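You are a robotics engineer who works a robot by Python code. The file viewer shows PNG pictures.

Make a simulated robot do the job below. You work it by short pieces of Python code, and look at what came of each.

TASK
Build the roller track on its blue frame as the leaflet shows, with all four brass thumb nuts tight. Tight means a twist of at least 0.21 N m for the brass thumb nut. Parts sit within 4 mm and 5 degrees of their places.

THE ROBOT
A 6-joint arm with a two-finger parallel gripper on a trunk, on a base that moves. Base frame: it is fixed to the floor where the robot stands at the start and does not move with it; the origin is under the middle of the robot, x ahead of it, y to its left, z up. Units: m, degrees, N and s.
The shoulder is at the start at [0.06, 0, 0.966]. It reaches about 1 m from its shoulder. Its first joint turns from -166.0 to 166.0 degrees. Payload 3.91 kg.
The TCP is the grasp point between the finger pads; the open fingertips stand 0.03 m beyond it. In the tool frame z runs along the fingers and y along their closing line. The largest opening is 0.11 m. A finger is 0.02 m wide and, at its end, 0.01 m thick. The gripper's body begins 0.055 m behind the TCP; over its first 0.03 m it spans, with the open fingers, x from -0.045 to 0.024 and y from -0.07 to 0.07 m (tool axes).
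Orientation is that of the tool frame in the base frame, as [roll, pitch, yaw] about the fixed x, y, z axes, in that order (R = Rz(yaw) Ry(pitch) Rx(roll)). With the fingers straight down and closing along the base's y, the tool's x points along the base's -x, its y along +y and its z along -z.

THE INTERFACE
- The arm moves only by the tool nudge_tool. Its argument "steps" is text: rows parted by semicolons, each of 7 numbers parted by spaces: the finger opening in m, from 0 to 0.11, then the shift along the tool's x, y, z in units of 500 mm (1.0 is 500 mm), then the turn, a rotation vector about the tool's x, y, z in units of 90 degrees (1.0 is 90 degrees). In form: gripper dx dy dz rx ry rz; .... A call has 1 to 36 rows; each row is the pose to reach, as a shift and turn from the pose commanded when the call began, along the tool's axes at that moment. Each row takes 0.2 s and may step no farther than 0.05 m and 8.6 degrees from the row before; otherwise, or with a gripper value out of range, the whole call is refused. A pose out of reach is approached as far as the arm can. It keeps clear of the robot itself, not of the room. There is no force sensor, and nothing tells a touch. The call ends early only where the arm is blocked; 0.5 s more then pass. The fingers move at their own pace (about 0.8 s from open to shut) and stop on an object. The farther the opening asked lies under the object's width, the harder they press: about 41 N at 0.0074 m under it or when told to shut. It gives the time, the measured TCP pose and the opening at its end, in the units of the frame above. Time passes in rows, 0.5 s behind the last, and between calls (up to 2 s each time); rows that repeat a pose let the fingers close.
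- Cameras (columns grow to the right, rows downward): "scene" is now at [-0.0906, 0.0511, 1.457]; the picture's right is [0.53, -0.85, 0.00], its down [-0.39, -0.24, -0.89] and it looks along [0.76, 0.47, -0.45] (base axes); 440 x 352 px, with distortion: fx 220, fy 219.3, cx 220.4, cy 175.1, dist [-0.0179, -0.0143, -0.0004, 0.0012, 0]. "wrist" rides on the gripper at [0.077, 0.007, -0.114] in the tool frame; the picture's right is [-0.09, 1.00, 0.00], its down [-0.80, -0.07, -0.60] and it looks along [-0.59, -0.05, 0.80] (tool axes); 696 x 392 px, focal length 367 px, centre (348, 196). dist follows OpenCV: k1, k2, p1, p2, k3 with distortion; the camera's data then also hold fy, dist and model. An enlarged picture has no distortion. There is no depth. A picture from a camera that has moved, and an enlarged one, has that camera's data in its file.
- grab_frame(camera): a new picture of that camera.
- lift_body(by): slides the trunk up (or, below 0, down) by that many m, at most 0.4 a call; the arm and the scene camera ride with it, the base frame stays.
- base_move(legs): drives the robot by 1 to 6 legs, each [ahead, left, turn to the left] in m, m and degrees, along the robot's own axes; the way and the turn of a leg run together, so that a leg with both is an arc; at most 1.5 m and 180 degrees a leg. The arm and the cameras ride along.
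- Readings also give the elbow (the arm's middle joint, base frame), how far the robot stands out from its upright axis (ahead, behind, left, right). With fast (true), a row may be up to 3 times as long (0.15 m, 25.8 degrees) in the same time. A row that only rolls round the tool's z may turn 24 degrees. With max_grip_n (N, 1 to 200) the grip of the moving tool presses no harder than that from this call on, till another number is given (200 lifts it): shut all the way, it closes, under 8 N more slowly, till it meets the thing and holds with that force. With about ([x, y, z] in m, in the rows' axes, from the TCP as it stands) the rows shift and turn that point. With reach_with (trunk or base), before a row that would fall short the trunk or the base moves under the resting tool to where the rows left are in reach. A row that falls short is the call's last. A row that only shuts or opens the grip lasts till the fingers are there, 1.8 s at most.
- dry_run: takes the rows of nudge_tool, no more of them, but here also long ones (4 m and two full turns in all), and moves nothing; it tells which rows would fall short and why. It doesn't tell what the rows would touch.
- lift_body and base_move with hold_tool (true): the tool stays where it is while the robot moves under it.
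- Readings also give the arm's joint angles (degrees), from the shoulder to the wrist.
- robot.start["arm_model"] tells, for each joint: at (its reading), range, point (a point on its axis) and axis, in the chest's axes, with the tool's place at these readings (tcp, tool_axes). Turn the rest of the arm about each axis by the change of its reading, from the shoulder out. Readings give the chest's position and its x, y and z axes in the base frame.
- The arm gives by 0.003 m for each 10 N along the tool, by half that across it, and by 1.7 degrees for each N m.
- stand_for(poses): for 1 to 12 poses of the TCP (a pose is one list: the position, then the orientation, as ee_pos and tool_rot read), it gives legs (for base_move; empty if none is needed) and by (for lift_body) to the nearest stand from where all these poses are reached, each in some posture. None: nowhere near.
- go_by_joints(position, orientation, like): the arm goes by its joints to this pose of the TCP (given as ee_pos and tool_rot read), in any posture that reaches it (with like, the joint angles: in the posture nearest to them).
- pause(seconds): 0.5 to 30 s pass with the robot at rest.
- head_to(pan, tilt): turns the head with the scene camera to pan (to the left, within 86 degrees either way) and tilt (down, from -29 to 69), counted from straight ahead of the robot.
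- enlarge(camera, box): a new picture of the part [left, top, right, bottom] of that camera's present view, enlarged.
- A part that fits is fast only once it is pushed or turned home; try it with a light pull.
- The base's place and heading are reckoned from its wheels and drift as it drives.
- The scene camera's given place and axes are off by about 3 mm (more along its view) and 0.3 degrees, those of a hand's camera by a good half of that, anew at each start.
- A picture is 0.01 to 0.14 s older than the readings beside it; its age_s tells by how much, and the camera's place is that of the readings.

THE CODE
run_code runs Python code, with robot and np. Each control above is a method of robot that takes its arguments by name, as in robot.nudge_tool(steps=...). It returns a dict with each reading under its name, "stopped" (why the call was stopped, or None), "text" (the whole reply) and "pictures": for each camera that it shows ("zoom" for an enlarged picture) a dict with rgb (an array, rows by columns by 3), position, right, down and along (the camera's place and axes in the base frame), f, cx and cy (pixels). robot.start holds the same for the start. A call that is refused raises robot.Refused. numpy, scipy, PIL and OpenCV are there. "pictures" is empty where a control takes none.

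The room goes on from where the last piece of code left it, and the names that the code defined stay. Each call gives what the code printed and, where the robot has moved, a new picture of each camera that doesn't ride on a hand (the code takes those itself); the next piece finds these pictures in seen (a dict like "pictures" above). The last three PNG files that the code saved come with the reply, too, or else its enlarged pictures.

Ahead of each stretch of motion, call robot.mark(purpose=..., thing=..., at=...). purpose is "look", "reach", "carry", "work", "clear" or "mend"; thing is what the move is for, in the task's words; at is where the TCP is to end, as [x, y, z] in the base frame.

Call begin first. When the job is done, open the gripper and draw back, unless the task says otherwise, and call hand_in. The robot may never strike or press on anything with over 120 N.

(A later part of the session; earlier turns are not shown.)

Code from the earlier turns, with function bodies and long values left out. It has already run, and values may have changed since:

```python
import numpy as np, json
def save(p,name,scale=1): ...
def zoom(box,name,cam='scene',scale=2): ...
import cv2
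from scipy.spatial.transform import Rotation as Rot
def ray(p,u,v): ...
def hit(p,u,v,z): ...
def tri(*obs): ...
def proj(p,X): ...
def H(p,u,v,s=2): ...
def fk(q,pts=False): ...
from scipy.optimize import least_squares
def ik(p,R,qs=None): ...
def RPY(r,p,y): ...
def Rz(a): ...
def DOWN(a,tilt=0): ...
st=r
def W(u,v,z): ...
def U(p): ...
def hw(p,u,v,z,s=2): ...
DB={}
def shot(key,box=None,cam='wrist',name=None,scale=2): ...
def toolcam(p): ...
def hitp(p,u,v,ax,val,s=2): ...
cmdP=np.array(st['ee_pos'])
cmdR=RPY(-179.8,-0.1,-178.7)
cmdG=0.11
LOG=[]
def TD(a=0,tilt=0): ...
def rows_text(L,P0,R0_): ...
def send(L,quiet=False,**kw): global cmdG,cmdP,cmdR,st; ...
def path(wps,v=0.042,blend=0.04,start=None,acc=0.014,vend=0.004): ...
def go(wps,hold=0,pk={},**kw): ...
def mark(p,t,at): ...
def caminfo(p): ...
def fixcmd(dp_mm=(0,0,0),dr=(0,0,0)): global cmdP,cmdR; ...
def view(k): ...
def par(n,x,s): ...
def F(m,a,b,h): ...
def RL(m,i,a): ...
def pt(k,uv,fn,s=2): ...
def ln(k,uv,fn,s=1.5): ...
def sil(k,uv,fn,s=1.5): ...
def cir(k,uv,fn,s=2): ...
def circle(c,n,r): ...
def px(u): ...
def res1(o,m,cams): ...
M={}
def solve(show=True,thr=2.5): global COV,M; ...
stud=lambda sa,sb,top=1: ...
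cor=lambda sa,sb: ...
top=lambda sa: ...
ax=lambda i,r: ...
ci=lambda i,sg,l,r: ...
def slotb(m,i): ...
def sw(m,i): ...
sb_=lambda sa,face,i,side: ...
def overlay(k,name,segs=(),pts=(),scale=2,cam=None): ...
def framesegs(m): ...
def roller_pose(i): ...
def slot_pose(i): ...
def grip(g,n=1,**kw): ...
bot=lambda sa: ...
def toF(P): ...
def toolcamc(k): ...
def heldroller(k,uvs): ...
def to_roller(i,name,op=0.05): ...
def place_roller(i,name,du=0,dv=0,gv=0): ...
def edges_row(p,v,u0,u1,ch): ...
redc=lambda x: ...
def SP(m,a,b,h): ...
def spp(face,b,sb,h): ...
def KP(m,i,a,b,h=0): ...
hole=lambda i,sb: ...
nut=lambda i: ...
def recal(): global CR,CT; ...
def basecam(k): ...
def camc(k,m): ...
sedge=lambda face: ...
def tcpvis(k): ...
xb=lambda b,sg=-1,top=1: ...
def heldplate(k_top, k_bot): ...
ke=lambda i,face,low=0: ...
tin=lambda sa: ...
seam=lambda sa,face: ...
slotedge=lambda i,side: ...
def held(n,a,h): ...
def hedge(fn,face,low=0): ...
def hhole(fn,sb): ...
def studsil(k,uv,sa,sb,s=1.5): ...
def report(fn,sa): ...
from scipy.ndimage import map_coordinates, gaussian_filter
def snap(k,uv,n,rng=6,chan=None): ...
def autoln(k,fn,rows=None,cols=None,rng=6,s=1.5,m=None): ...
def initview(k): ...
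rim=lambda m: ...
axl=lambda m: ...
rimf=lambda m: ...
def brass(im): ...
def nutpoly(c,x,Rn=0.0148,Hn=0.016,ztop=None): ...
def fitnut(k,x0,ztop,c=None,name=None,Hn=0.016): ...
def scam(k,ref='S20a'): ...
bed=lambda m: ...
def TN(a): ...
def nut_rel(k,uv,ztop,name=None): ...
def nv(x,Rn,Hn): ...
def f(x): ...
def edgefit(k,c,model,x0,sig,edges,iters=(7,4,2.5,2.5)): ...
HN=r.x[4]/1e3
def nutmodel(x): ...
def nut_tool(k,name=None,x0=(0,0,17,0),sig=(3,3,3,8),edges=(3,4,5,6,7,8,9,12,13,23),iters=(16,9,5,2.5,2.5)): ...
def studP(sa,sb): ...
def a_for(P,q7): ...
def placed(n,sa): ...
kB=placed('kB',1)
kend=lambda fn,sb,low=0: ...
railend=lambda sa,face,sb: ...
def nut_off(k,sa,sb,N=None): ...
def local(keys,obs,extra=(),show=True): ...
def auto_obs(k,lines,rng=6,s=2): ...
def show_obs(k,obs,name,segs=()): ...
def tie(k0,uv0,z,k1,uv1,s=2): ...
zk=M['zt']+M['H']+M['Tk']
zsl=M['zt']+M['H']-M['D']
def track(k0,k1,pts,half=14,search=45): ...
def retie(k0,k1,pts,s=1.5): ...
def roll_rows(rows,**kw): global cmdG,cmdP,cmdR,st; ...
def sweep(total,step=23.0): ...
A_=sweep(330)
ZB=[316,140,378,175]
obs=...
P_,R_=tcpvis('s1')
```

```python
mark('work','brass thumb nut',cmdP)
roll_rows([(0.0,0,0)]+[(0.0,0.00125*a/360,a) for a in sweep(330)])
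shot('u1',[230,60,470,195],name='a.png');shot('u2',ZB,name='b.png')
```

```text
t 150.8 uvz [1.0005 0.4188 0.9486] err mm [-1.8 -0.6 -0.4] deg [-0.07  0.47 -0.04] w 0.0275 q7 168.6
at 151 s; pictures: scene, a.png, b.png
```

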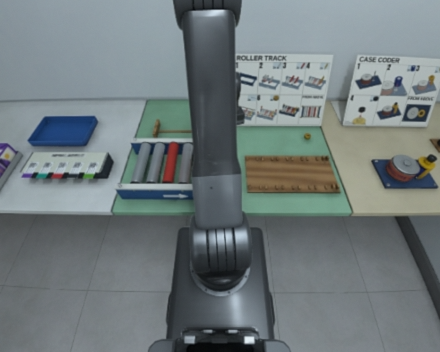

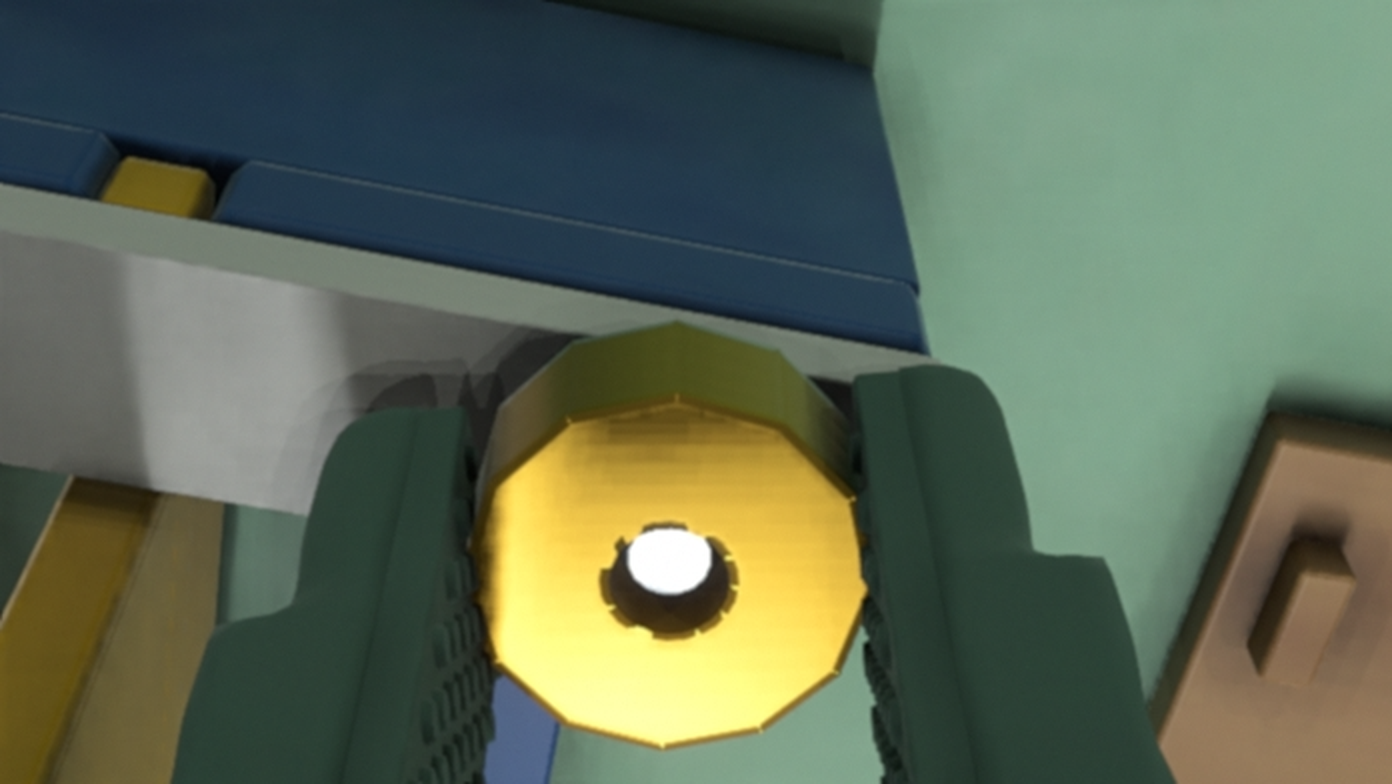

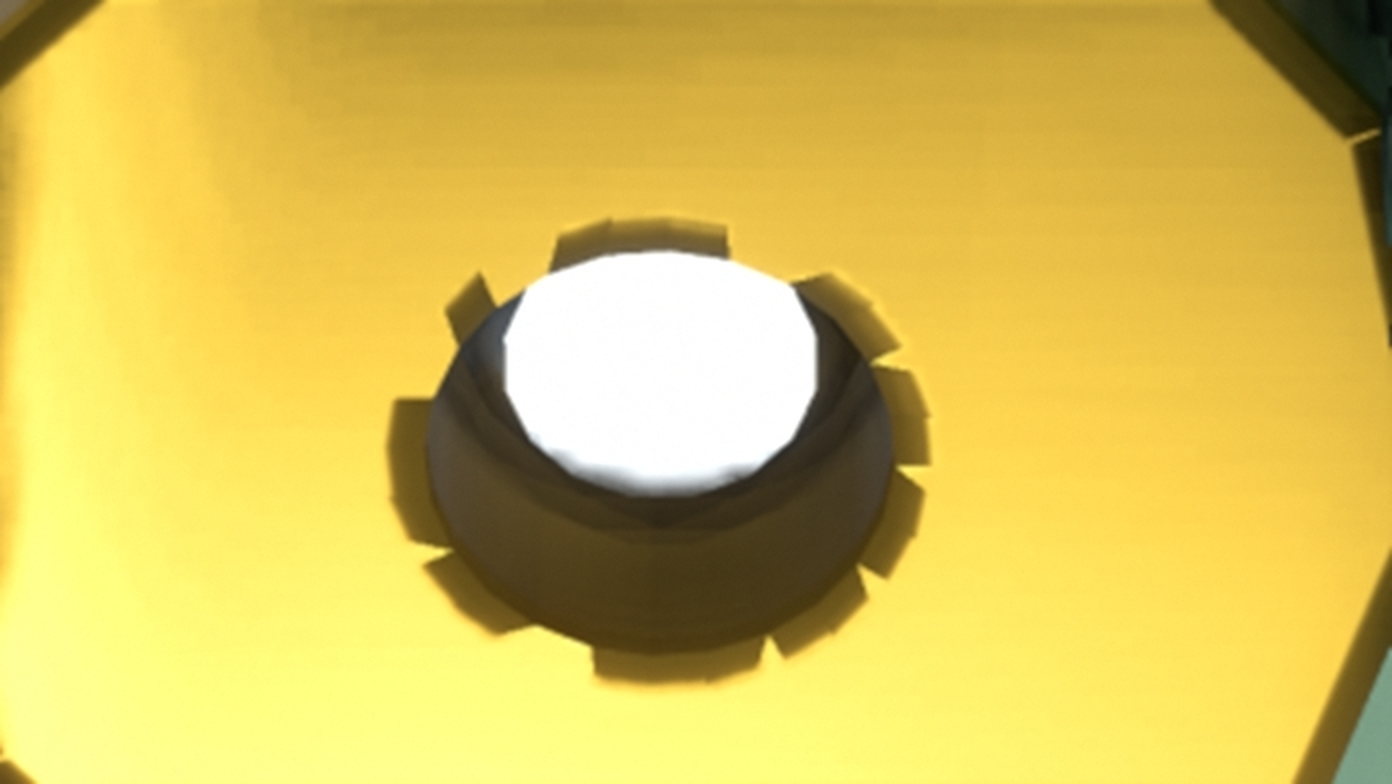

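```python
def stroke(back,fwd,pitch=0.00125,**kw):
    roll_rows([(0.037,0,0)]+[(0.037,0,a) for a in sweep(-back)])
    return roll_rows([(0.0,0,0)]+[(0.0,pitch*a/360,a) for a in sweep(fwd)],**kw)
mark('work','brass thumb nut',cmdP)
stroke(336,336)
shot('v1',[230,60,470,195],name='a.png');shot('v2',ZB,name='b.png')
```

```text
t 155.5 uvz [1.0015 0.4194 0.948 ] err mm [-0.8  0.  -1. ] deg [-0.21 -0.11  0.26] w 0.0374 q7 -167.3  
t 160.1 uvz [1.0007 0.4195 0.9478] err mm [-1.6  0.1 -0.1] deg [-0.07  0.47 -0.04] w 0.0297 q7 168.3
at 160 s; pictures: scene, a.png, b.png
```

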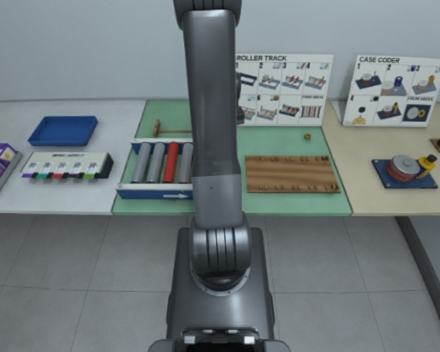

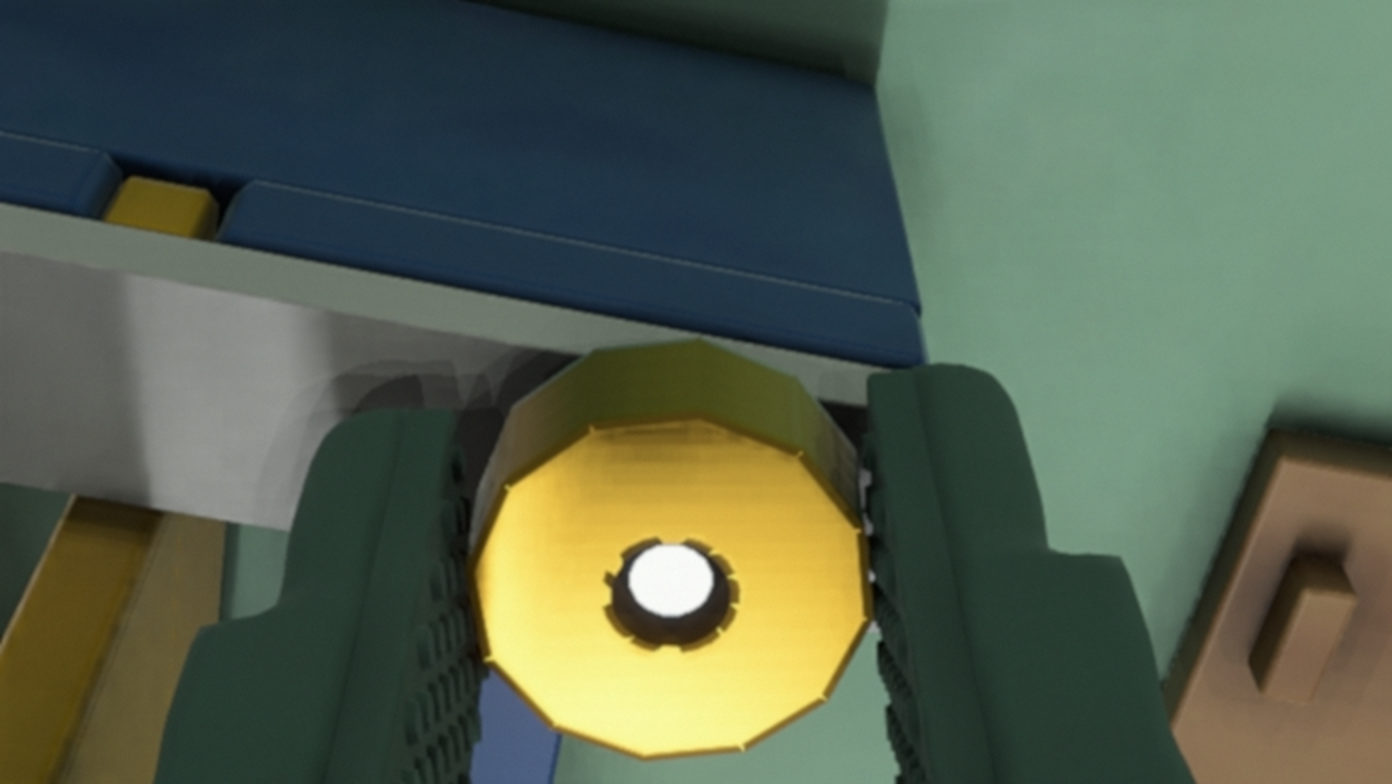

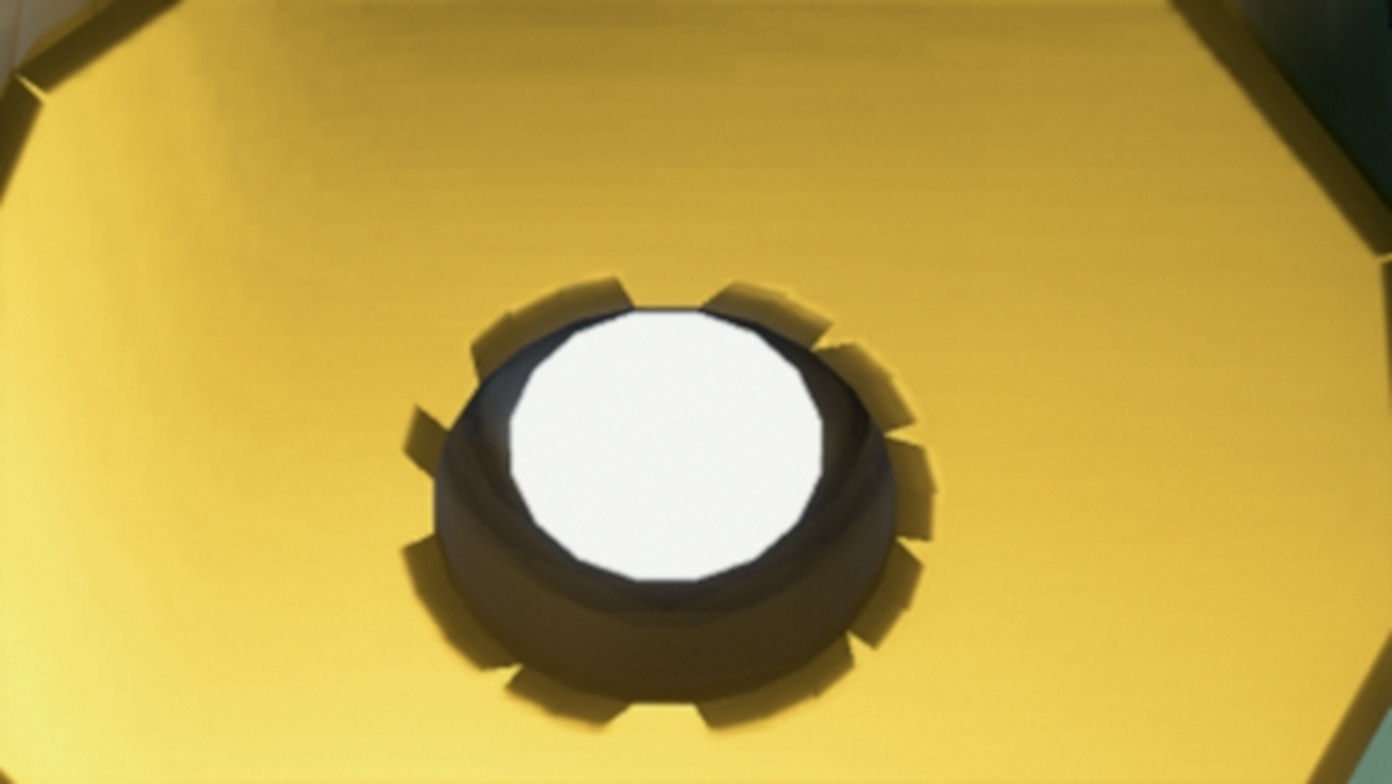

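```python
mark('work','brass thumb nut',cmdP)
stroke(332,332)
shot('w1',[230,60,470,195],name='a.png');shot('w2',ZB,name='b.png');shot('w0')
```

```text
t 164.5 uvz [1.0008 0.4197 0.9481] err mm [-1.5  0.3  0.2] deg [-0.18  0.08  0.26] w 0.0373 q7 -163.7  
t 169.3 uvz [1.0018 0.4192 0.9463] err mm [-0.6 -0.2 -0.4] deg [-0.24  0.32  0.56] w 0.0277 q7 168.0
at 169 s; pictures: scene, a.png, b.png
```

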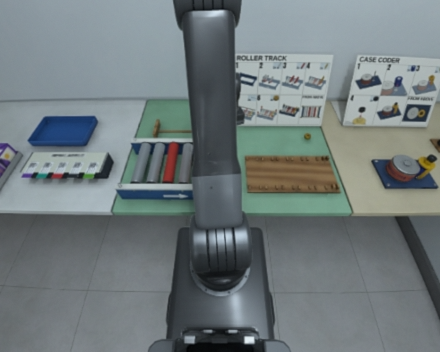

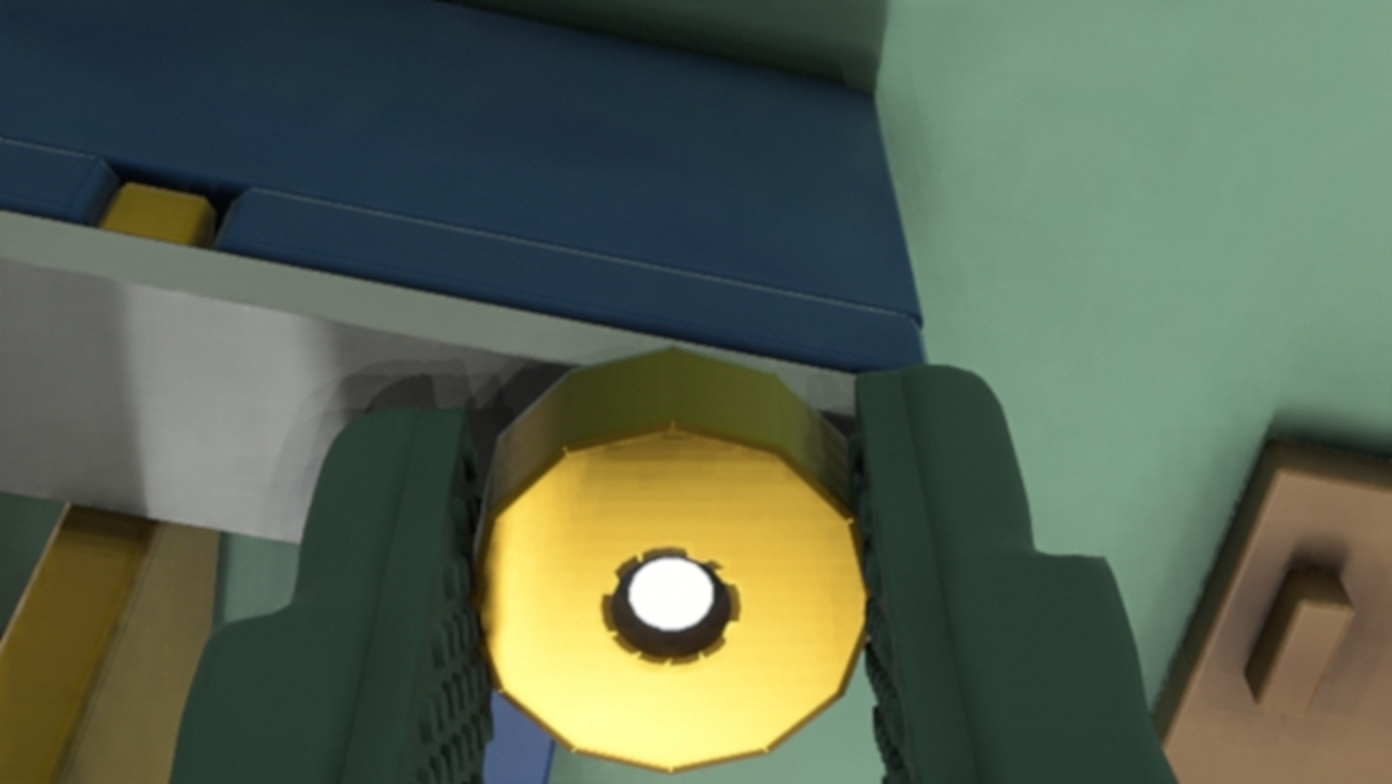

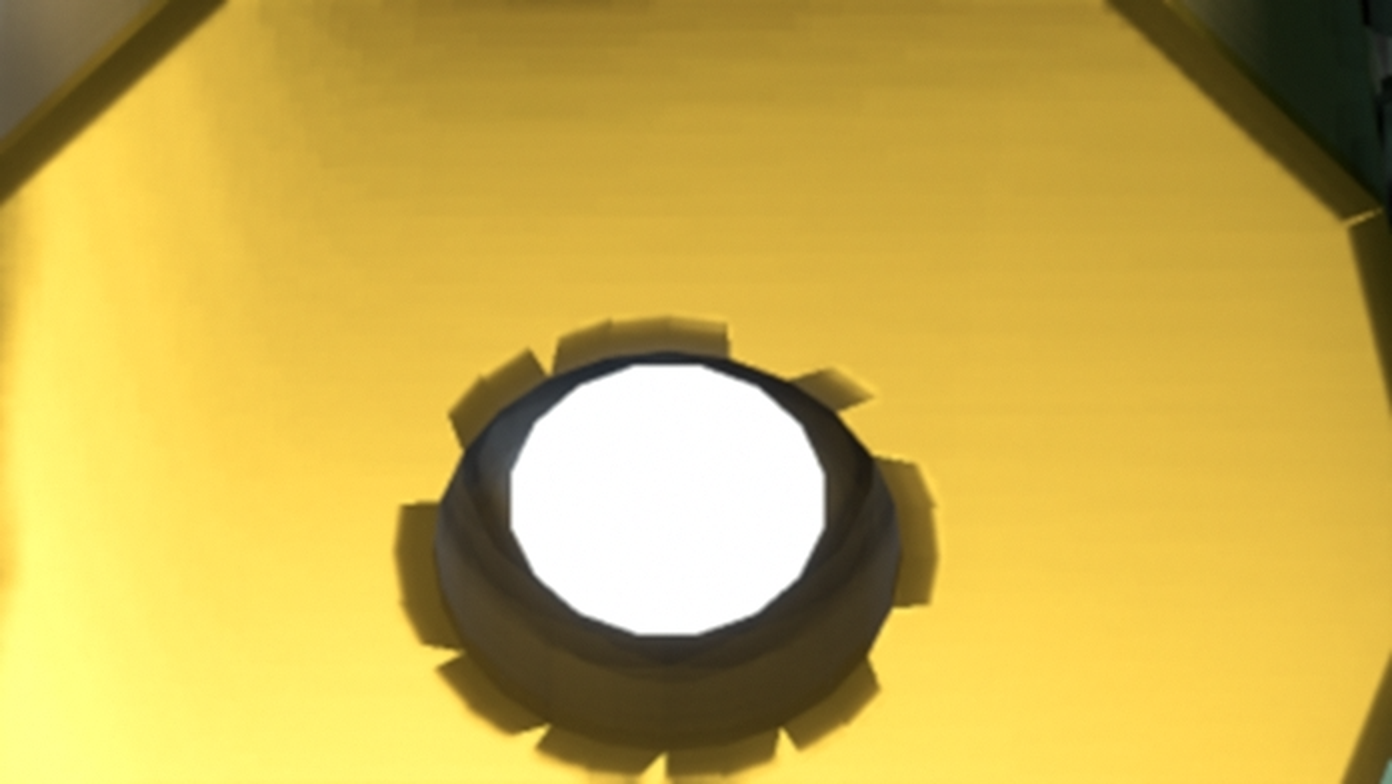

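```python
CP=[((226,140),zsl),((148,118),zsl),((874,95),M['zt']),((1228,463),M['zt']+.002),((66,434),zk)]
def yaw_of(k,ref,pts):
    local([k],retie(ref,k,pts),show=False);P_,R_=tcpvis(k);return P_,np.degrees(np.arctan2(R_[1,1],R_[0,1]))-90
import copy
def rel_yaw(k0,k1,pts):
    """turn of the hand about the vertical between two pictures, from tracked background points (positive: counter-clockwise)"""
    tr=track(k0,k1,[p[0] for p in pts],half=16,search=30);c=camc(k0,M);X=np.array([hit(c,*px(p[0]),p[1]) for p in pts]);ok=np.array([t[2]>0.85 for t in tr]);uv=px([t[:2] for t in tr])
    P_,R_=tcpvis(k0)
    def f(y):
        Rr=Rot.from_rotvec(y[3:],degrees=True).as_matrix();Y=(X-P_-y[:3]/1e3)@Rr+P_
        return np.r_[((proj(c,Y)-uv)[ok]).ravel()/0.3,y[:3]/2,y[3:5]/0.15,y[5]/5]
    r=least_squares(f,np.zeros(6));print('shift mm',r.x[:3].round(2),'turn deg',r.x[3:].round(2),'res',r.fun[:2*ok.sum()].round(1),ok.sum());return r.x[5]
VP=[((203,188),zsl),((128,177),zsl),((876,88),M['zt']),((1272,432),M['zt']+.002),((74,495),zk),((916,304),zsl),((1330,600),M['zt']+.018),((253,181),zsl)]
local(['v1'],[('v1','p',(876,88),lambda m:F(m,m['A']+m['T']/2,-m['L'],0),2.5),tie('m1',(227,339),zsl,'v1',(203,188)),tie('m1',(160,354),zsl,'v1',(128,177)),('v1','l',(880,299),seam(1,1),2)])
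print('u vs v',rel_yaw('v1','u1',VP));print('w vs v',rel_yaw('v1','w1',VP))
topw=[(672,424),(778,448),(850,520),(864,617),(844,697),(768,751),(671,773),(573,752),(499,693),(483,603),(493,520),(565,450)]
c=toolcamc('w1')
def f(x):
    P,B=nv(x,0.015,HN);return np.r_[(proj(c,P)-px(topw))[[0,1,2,4,5,6,7,8,11]].ravel(),(proj(c,B[[11,0,1]])-px([(570,369),(673,346),(775,373)])).ravel()]
r=least_squares(f,[0,0,17,15]);print(r.x,r.fun.round(1))
obs=retie('v1','w1',VP)+[('w1','l',snap('w1',uv,(-0.2,1),3),hedge(kB,*a),2) for uv,a in [((20,214),(1,1)),((830,369),(1,1)),((20,494),(-1,)),((280,539),(-1,))]]
local(['w1'],obs);P_,R_=tcpvis('w1');print('tcp',P_,'nut top over strip',P_[2]-r.x[2]/1e3+0.0003-zk,'stud top in tool',R_.T@(studP(1,-1)-P_))
```

```text
local fit: n 7 res [-1.  -1.6  0.3  1.4  0.6 -0.7  0.1] pose [ 1.4 -1.   0.8  0.8  0.4 -0.3]
shift mm [-1.27 -0.33  0.89] turn deg [-0.11  0.11 -0.12] res [ 0.6 -0.1  0.3 -0.  -0.1 -0.4 -0.5  1.1 -0.5  0.1 -0.3 -0.2  0.7 -0.6
 -0.2  0.2] 8
u vs v -0.12217571309035792
shift mm [ 0.23  0.07 -1.38] turn deg [-0.1  -0.06  0.36] res [-1.1 -0.5  0.3 -0.  -0.3  0.4 -0.4 -0.2  0.2 -0.5 -0.1  1.2  1.  -0.5
  0.5  0.1] 8
w vs v 0.3632237967624703
[-1.9163 -0.4549 19.132  20.327 ] [-0.1 -0.3  0.6  1.   1.7 -0.3 -0.7 -1.5 -0.1  0.9 -0.3  0.3  0.1  0.
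 -0.1 -0.2 -0.3 -0.5  0.7  1.  -0.4  0.2 -1.2 -0.5]
[[200.88, 195.24, 0.99], [124.54, 183.48, 1.0], [875.38, 96.1, 1.0], [1270.24, 442.95, 0.99], [68.86, 503.81, 0.99], [917.09, 316.65, 0.99], [1327.03, 612.19, 1.0], [250.13, 188.1, 0.98]]
local fit: n 20 res [-0.3 -0.4  0.2 -0.3  0.1  0.1 -0.6  0.3  0.  -0.1  0.2 -0.4 -0.2  0.1
  0.6 -0.1  0.5 -0.3  0.4  0.4] pose [ 0.6 -0.5  0.5 -0.1 -0.4  0.3]
tcp [1.0012 0.4189 0.9454] nut top over strip 0.015398097313841452 stud top in tool [-0.0001 -0.0004  0.0184]
at 169 s; pictures: none, as the robot has not moved
```

```python
mark('work','brass thumb nut',cmdP)
stroke(60,60,pitch=0,max_grip_n=30)
shot('x1',[230,60,470,195],name='a.png');shot('x2',ZB,name='b.png')
print('x vs v',rel_yaw('v1','x1',VP))
```

```text
t 171.2 uvz [1.0018 0.4196 0.9464] err mm [-0.5  0.2 -0.3] deg [-0.45  0.24  0.26] w 0.0363 q7 108.6  
t 173.3 uvz [1.0022 0.4195 0.9463] err mm [-0.1  0.  -0.4] deg [-0.4   0.17  0.76] w 0.027 q7 168.2  
shift mm [ 0.87  0.23 -1.25] turn deg [-0.2  -0.15  0.56] res [-0.2 -0.3  0.2 -0.4  0.5  0.3  0.1 -0.2 -0.   0.4 -0.7  0.5  0.1 -0.3
  0.2 -0.1] 8
x vs v 0.5609725874192925
at 173 s; pictures: scene, a.png, b.png
```

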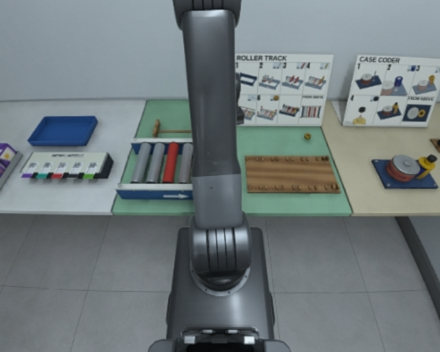

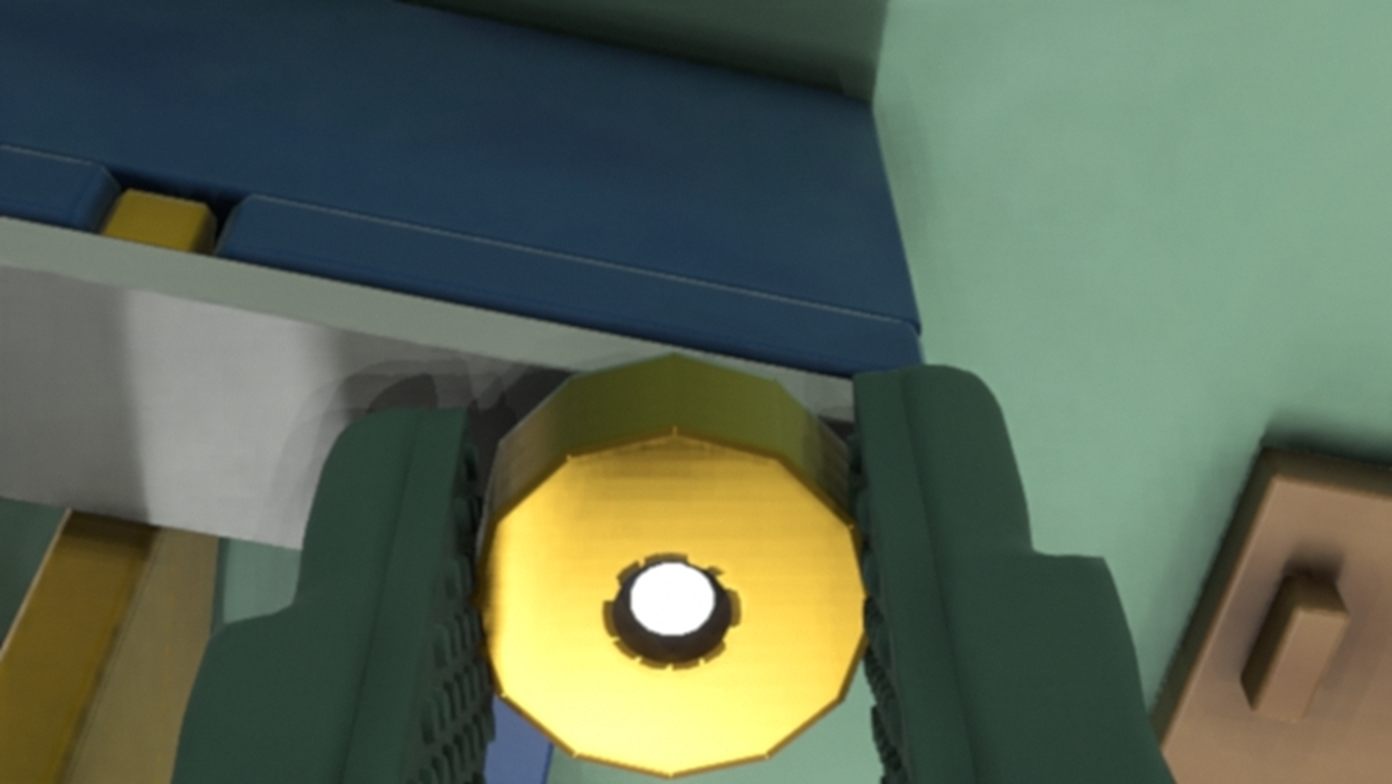

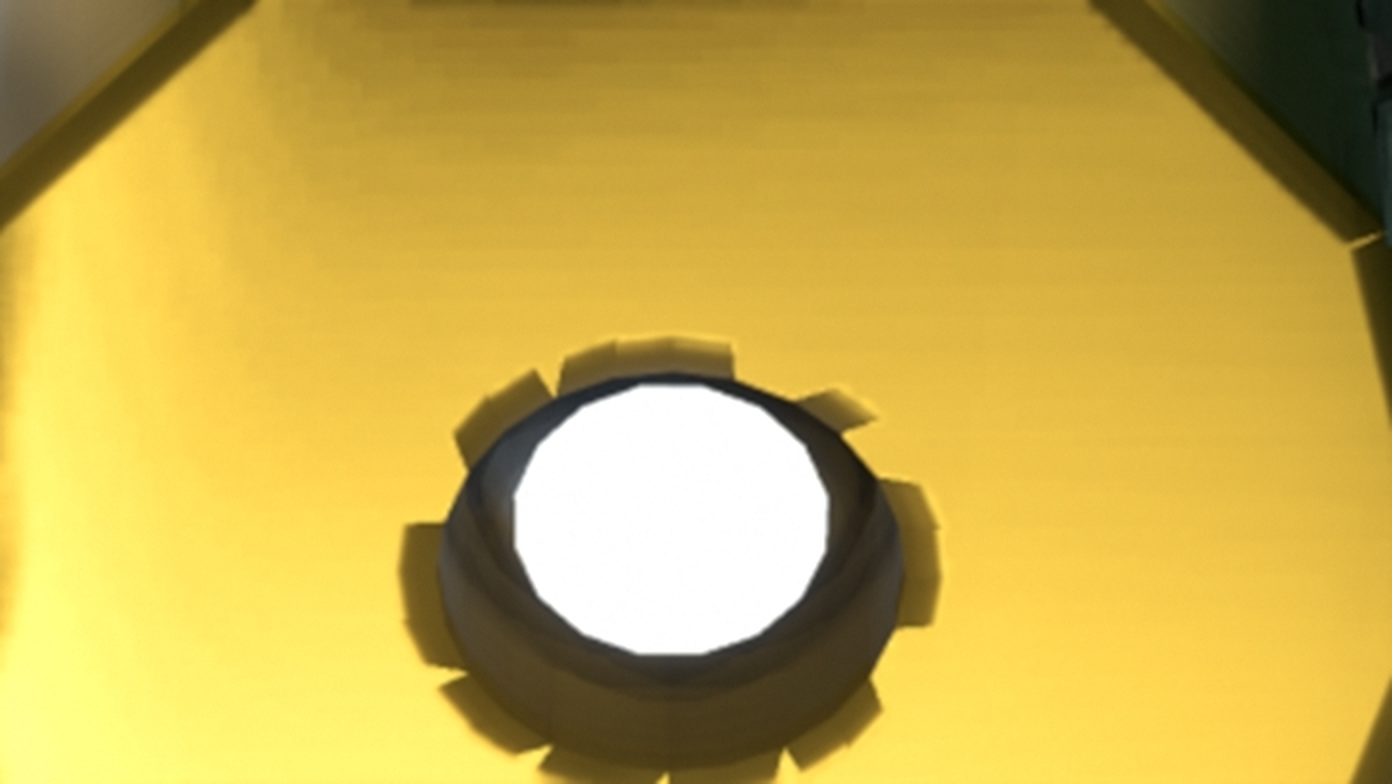

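```python
mark('work','brass thumb nut',cmdP)
stroke(60,60,pitch=0,max_grip_n=200)
shot('y1',[230,60,470,195],name='a.png');shot('y2',ZB,name='b.png')
print('y vs v',rel_yaw('v1','y1',VP))
```

```text
t 175.3 uvz [1.0021 0.4201 0.9461] err mm [-0.2  0.6 -0.6] deg [-0.18  0.08  0.16] w 0.0372 q7 108.4  
t 177.4 uvz [1.0034 0.4199 0.9466] err mm [ 1.1  0.4 -0.1] deg [-0.35 -0.02 -0.04] w 0.0282 q7 168.9  
shift mm [ 1.53  0.5  -1.14] turn deg [-0.2  -0.21 -0.01] res [ 0.4 -0.3  0.1  0.  -0.1 -1.3 -0.1  0.7  0.5 -0.2 -0.7  0.7  0.6 -0.
 -0.7  0.3] 8
y vs v -0.013583855343511001
at 177 s; pictures: scene, a.png, b.png
```

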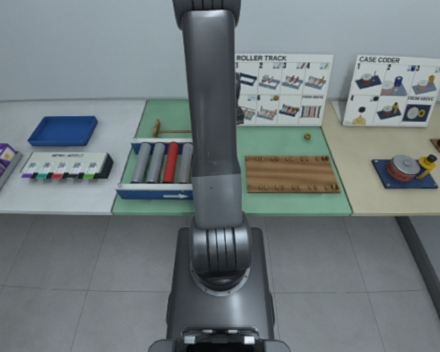

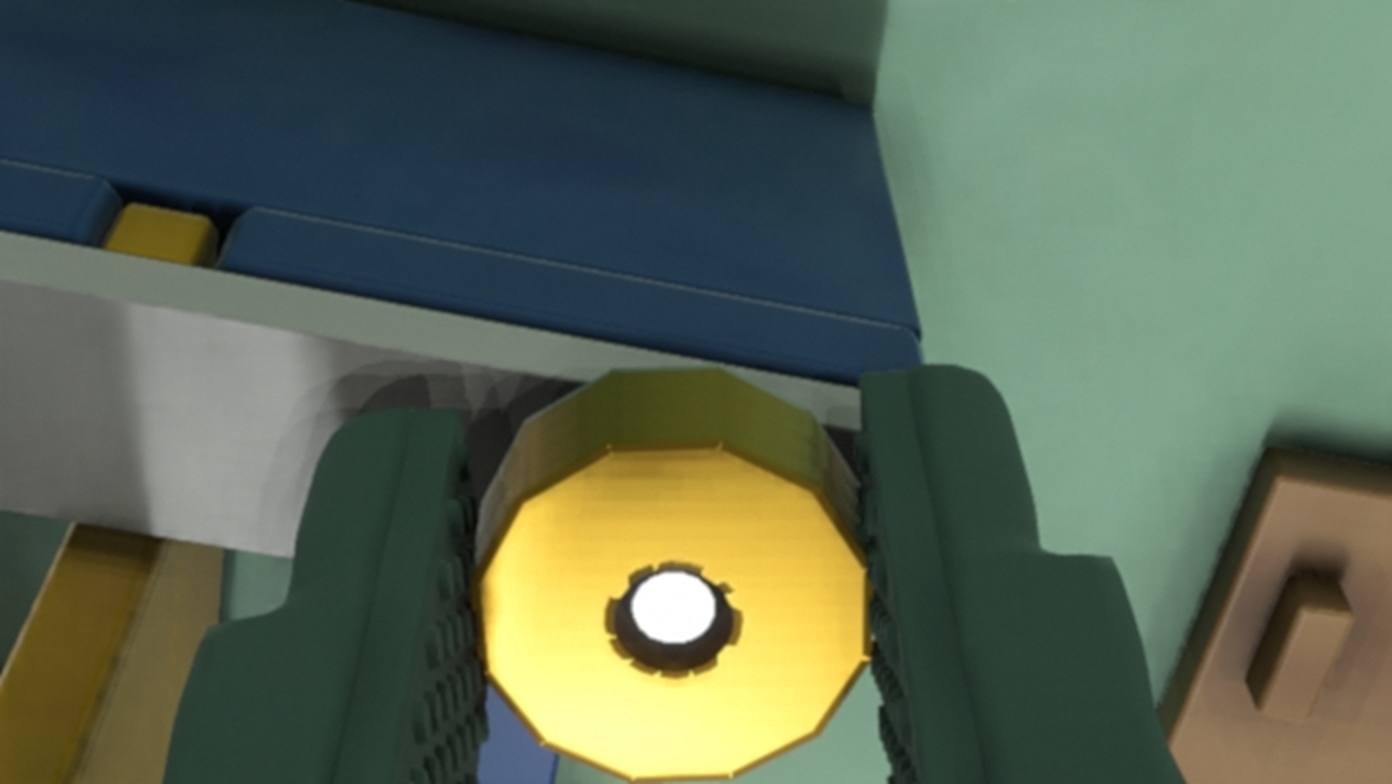

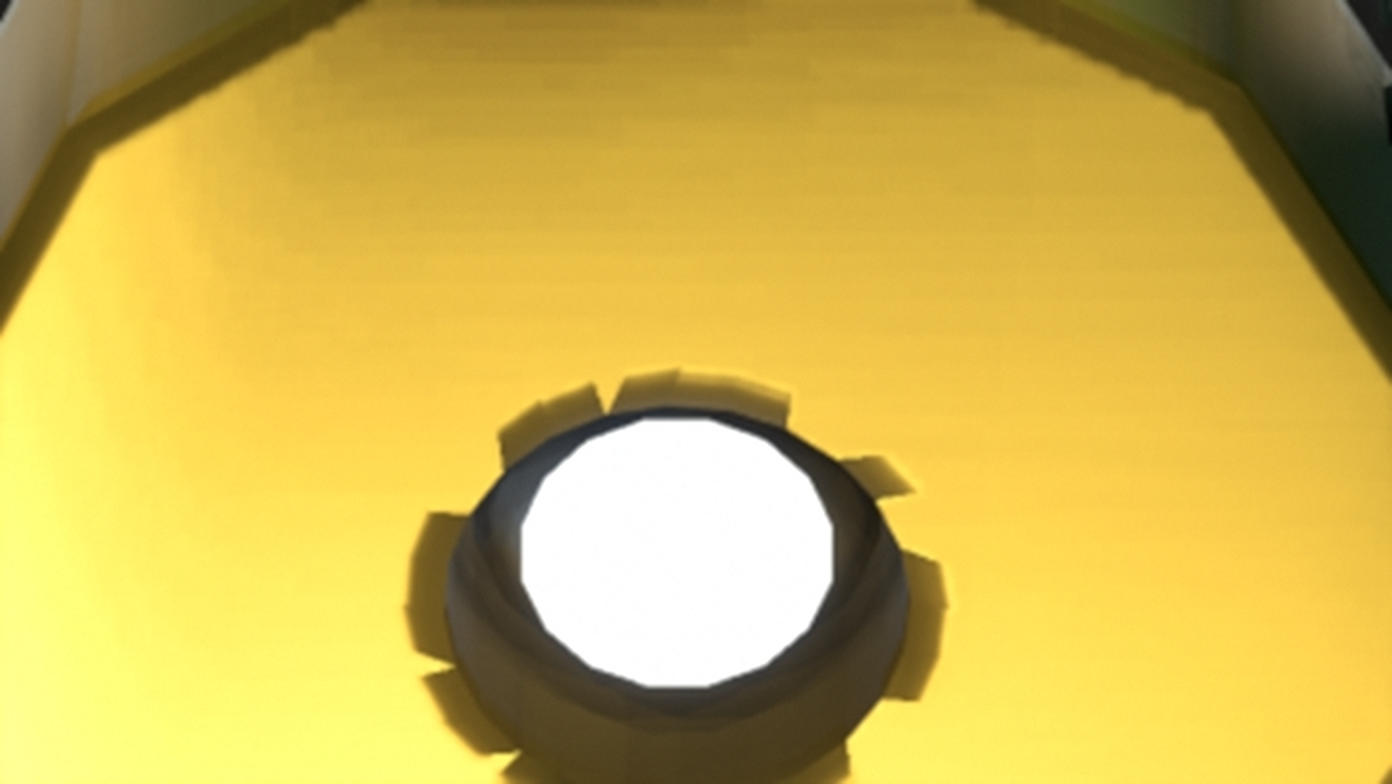

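```python
mark('work','brass thumb nut',cmdP)
roll_rows([(0.0,0,1.2),(0.0,0,2.5)])
shot('z1',[230,60,470,195],name='a.png');shot('z2',ZB,name='b.png')
YP=[((209,215),zsl),((130,203),zsl),((874,107),M['zt']),((1270,449),M['zt']+.002),((74,522),zk),((916,330),zsl),((1330,615),M['zt']+.018),((253,208),zsl)]
local(['y1'],retie('v1','y1',VP),show=False)
print('hand turned',rel_yaw('y1','z1',YP))
def nut_turn(k0,k1):
    """turn of the nut in the picture (positive: clockwise), from the marks round its hole"""
    def ring(k):
        c=toolcamc(k);im=gaussian_filter(DB[k]['rgb'].astype(float),(1,1,0));g=im[...,0]-im[...,2];H_,W_=g.shape
        mk=(g<0.42*np.median(g)).astype(np.uint8);cs,_=cv2.findContours(mk,cv2.RETR_EXTERNAL,cv2.CHAIN_APPROX_NONE)
        ct=max([t for t in cs if cv2.pointPolygonTest(t,(335.,260.),False)>=0],key=cv2.contourArea)[:,0].astype(float)+.5
        X=np.array([hitp(c,*u,2,0.018,1) for u in ct[::3]])[:,:2];r=least_squares(lambda y:np.linalg.norm(X-y[:2],axis=1)*1e3-y[2]*1e3,[0,0,0.0044],loss='cauchy',f_scale=0.04).x
        a=np.radians(np.arange(0,360,0.5));out=[]
        for rr in (r[2]+0.00035,r[2]+0.0012):
            q=proj(c,np.stack([r[0]+rr*np.cos(a),r[1]+rr*np.sin(a),0*a+0.018],1))-.5;out.append(map_coordinates(im[...,0],[q[:,1],q[:,0]],order=1,mode='nearest'))
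        s=np.abs(np.gradient(gaussian_filter(out[0]/out[1],2,mode='wrap')));return s-s.mean(),r
    s0,r0=ring(k0);s1,r1=ring(k1);cc=np.real(np.fft.ifft(np.fft.fft(s1)*np.conj(np.fft.fft(s0))));i=cc.argmax()
    return ((i*0.5+180)%360-180),round(cc[i]/np.linalg.norm(s0)/np.linalg.norm(s1),2),(r1*1e3).round(2)
for a,b in [('w2','x2'),('x2','y2'),('y2','z2')]: print(a,b,nut_turn(a,b))
```

```text
t 178.0 uvz [1.0018 0.4195 0.9469] err mm [-0.5  0.1  0.2] deg [-0.38  0.08 -0.04] w 0.0281 q7 171.5  
[[202.52, 214.79, 0.99], [127.71, 203.8, 0.99], [873.37, 110.03, 1.0], [1268.15, 451.13, 0.99], [74.12, 522.3, 0.99], [915.83, 328.3, 1.0], [1327.17, 618.31, 1.0], [253.05, 207.39, 0.99]]
shift mm [-0.42 -0.18 -0.08] turn deg [-0.02  0.01 -2.41] res [ 1.  -0.2  0.4  1.3  2.1 -0.7 -1.   1.2 -0.7  0.5 -0.1 -1.6 -0.5 -0.3
 -1.2 -0.1] 8
hand turned -2.412187731636723
w2 x2 (np.float64(0.5), np.float64(0.92), array([-1.48, -0.38,  4.45]))
x2 y2 (np.float64(11.5), np.float64(0.78), array([-2.15, -0.33,  4.42]))
y2 z2 (np.float64(-2.0), np.float64(0.45), array([-1.74, -0.4 ,  4.46]))
at 178 s; pictures: scene, a.png, b.png
```

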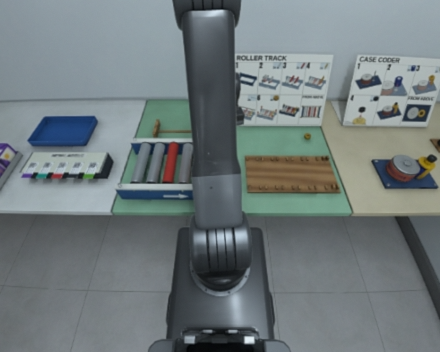

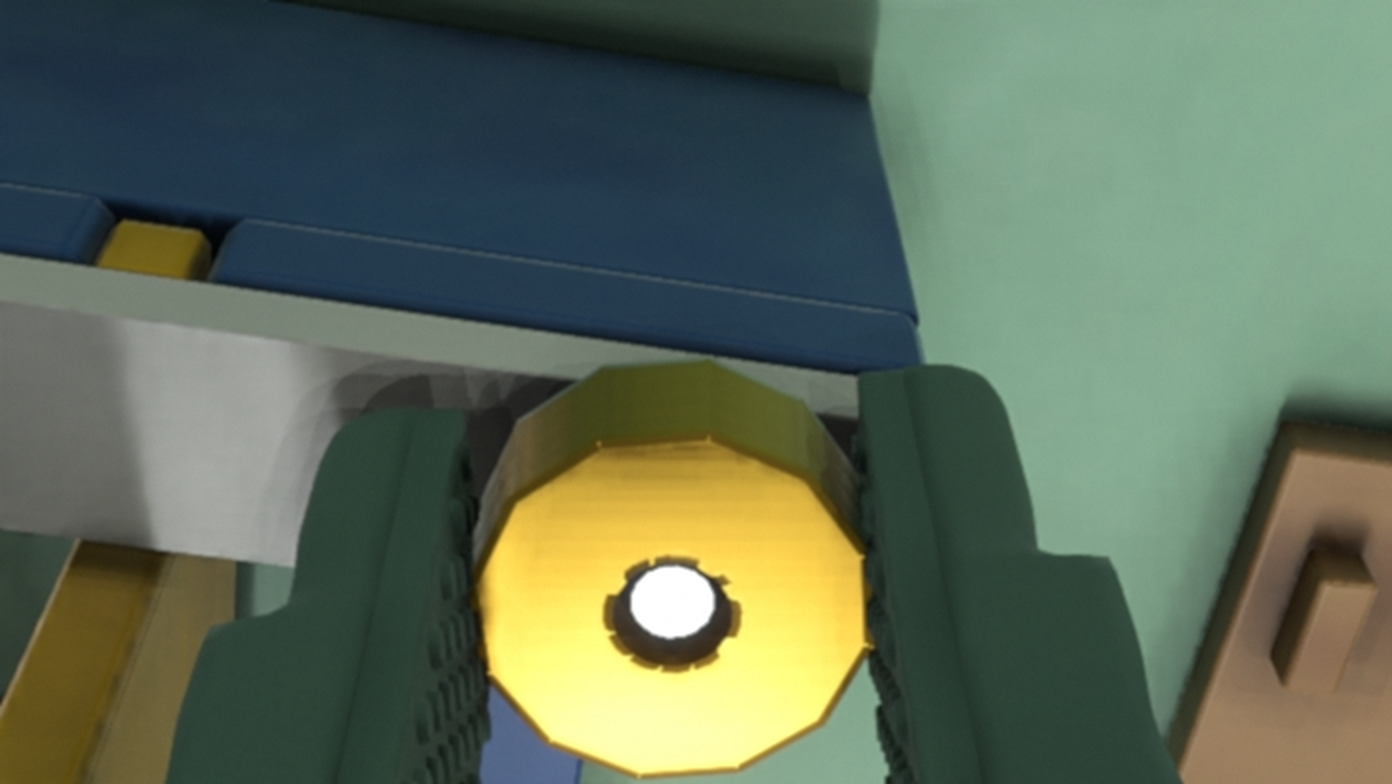

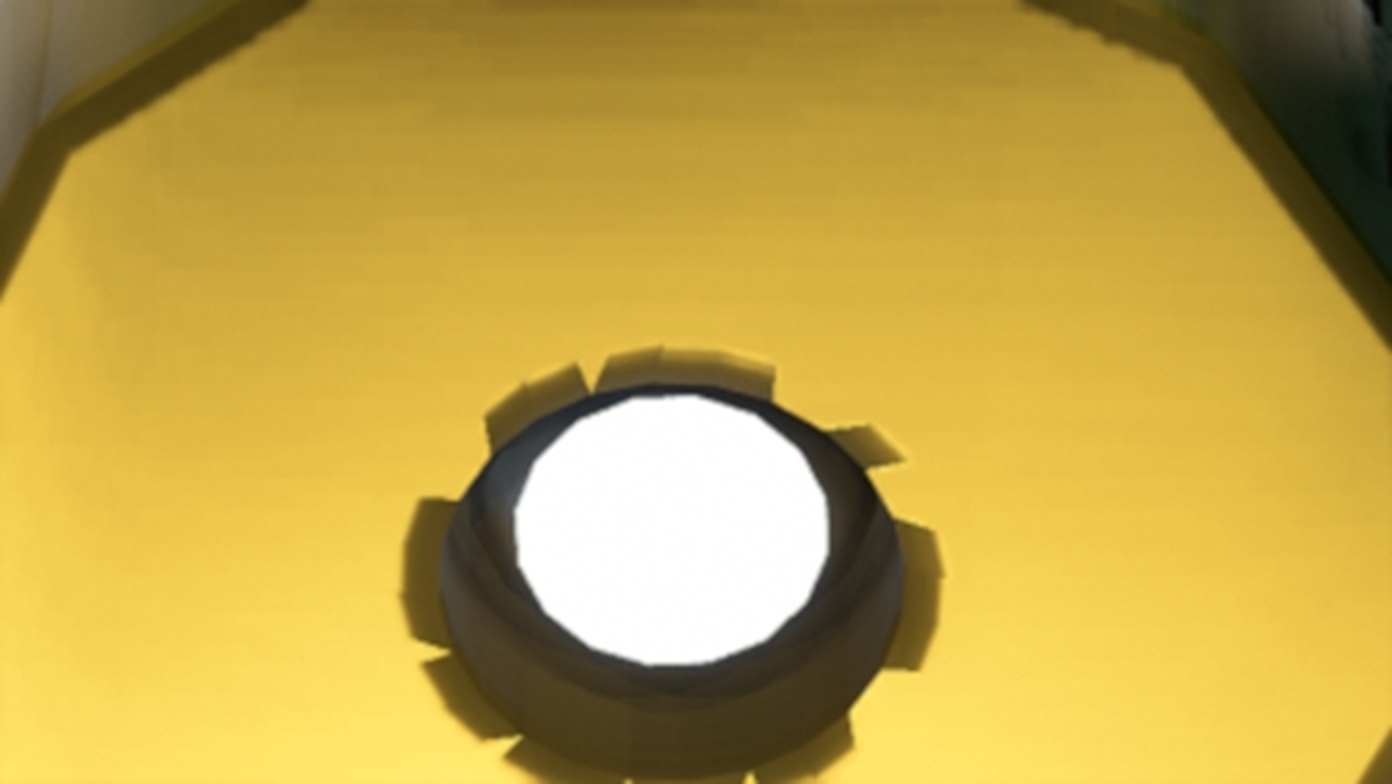

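```python
import inspect
print(cmdP, U(cmdP), cmdG)
print(st['text'])
```

```text
[0.9664 0.4968 0.9467] [1.0023 0.4194 0.9467] 0.0
t: 178.0
ee_pos: [0.9658, 0.4968, 0.9469]
tool_rot: [179.9, 0.0, 17.8]
gripper_width: 0.0281
joint angles: [-4.7, 42.6, 0.0, 93.5, -0.2, 43.7, 171.5]
elbow: [0.743, 0.5263, 1.4437]
joints allow a turn about the tool's z of: [0.0, -340.0]
trunk travel left (down, up): [-0.511, 0.029]
robot x, y, heading: [0.4349, 0.4833, 4.4]
stands out: [0.635, 0.28, 0.28, 0.28]
chest position: [0.4338, 0.4823, 1.0961]
chest axes: [[0.997, 0.0774, -0.0016], [-0.0774, 0.997, 0.0003], [0.0016, -0.0002, 1.0]]
head pan, tilt: [0.0, 54.1]
at 178 s; pictures: none, as the robot has not moved
```

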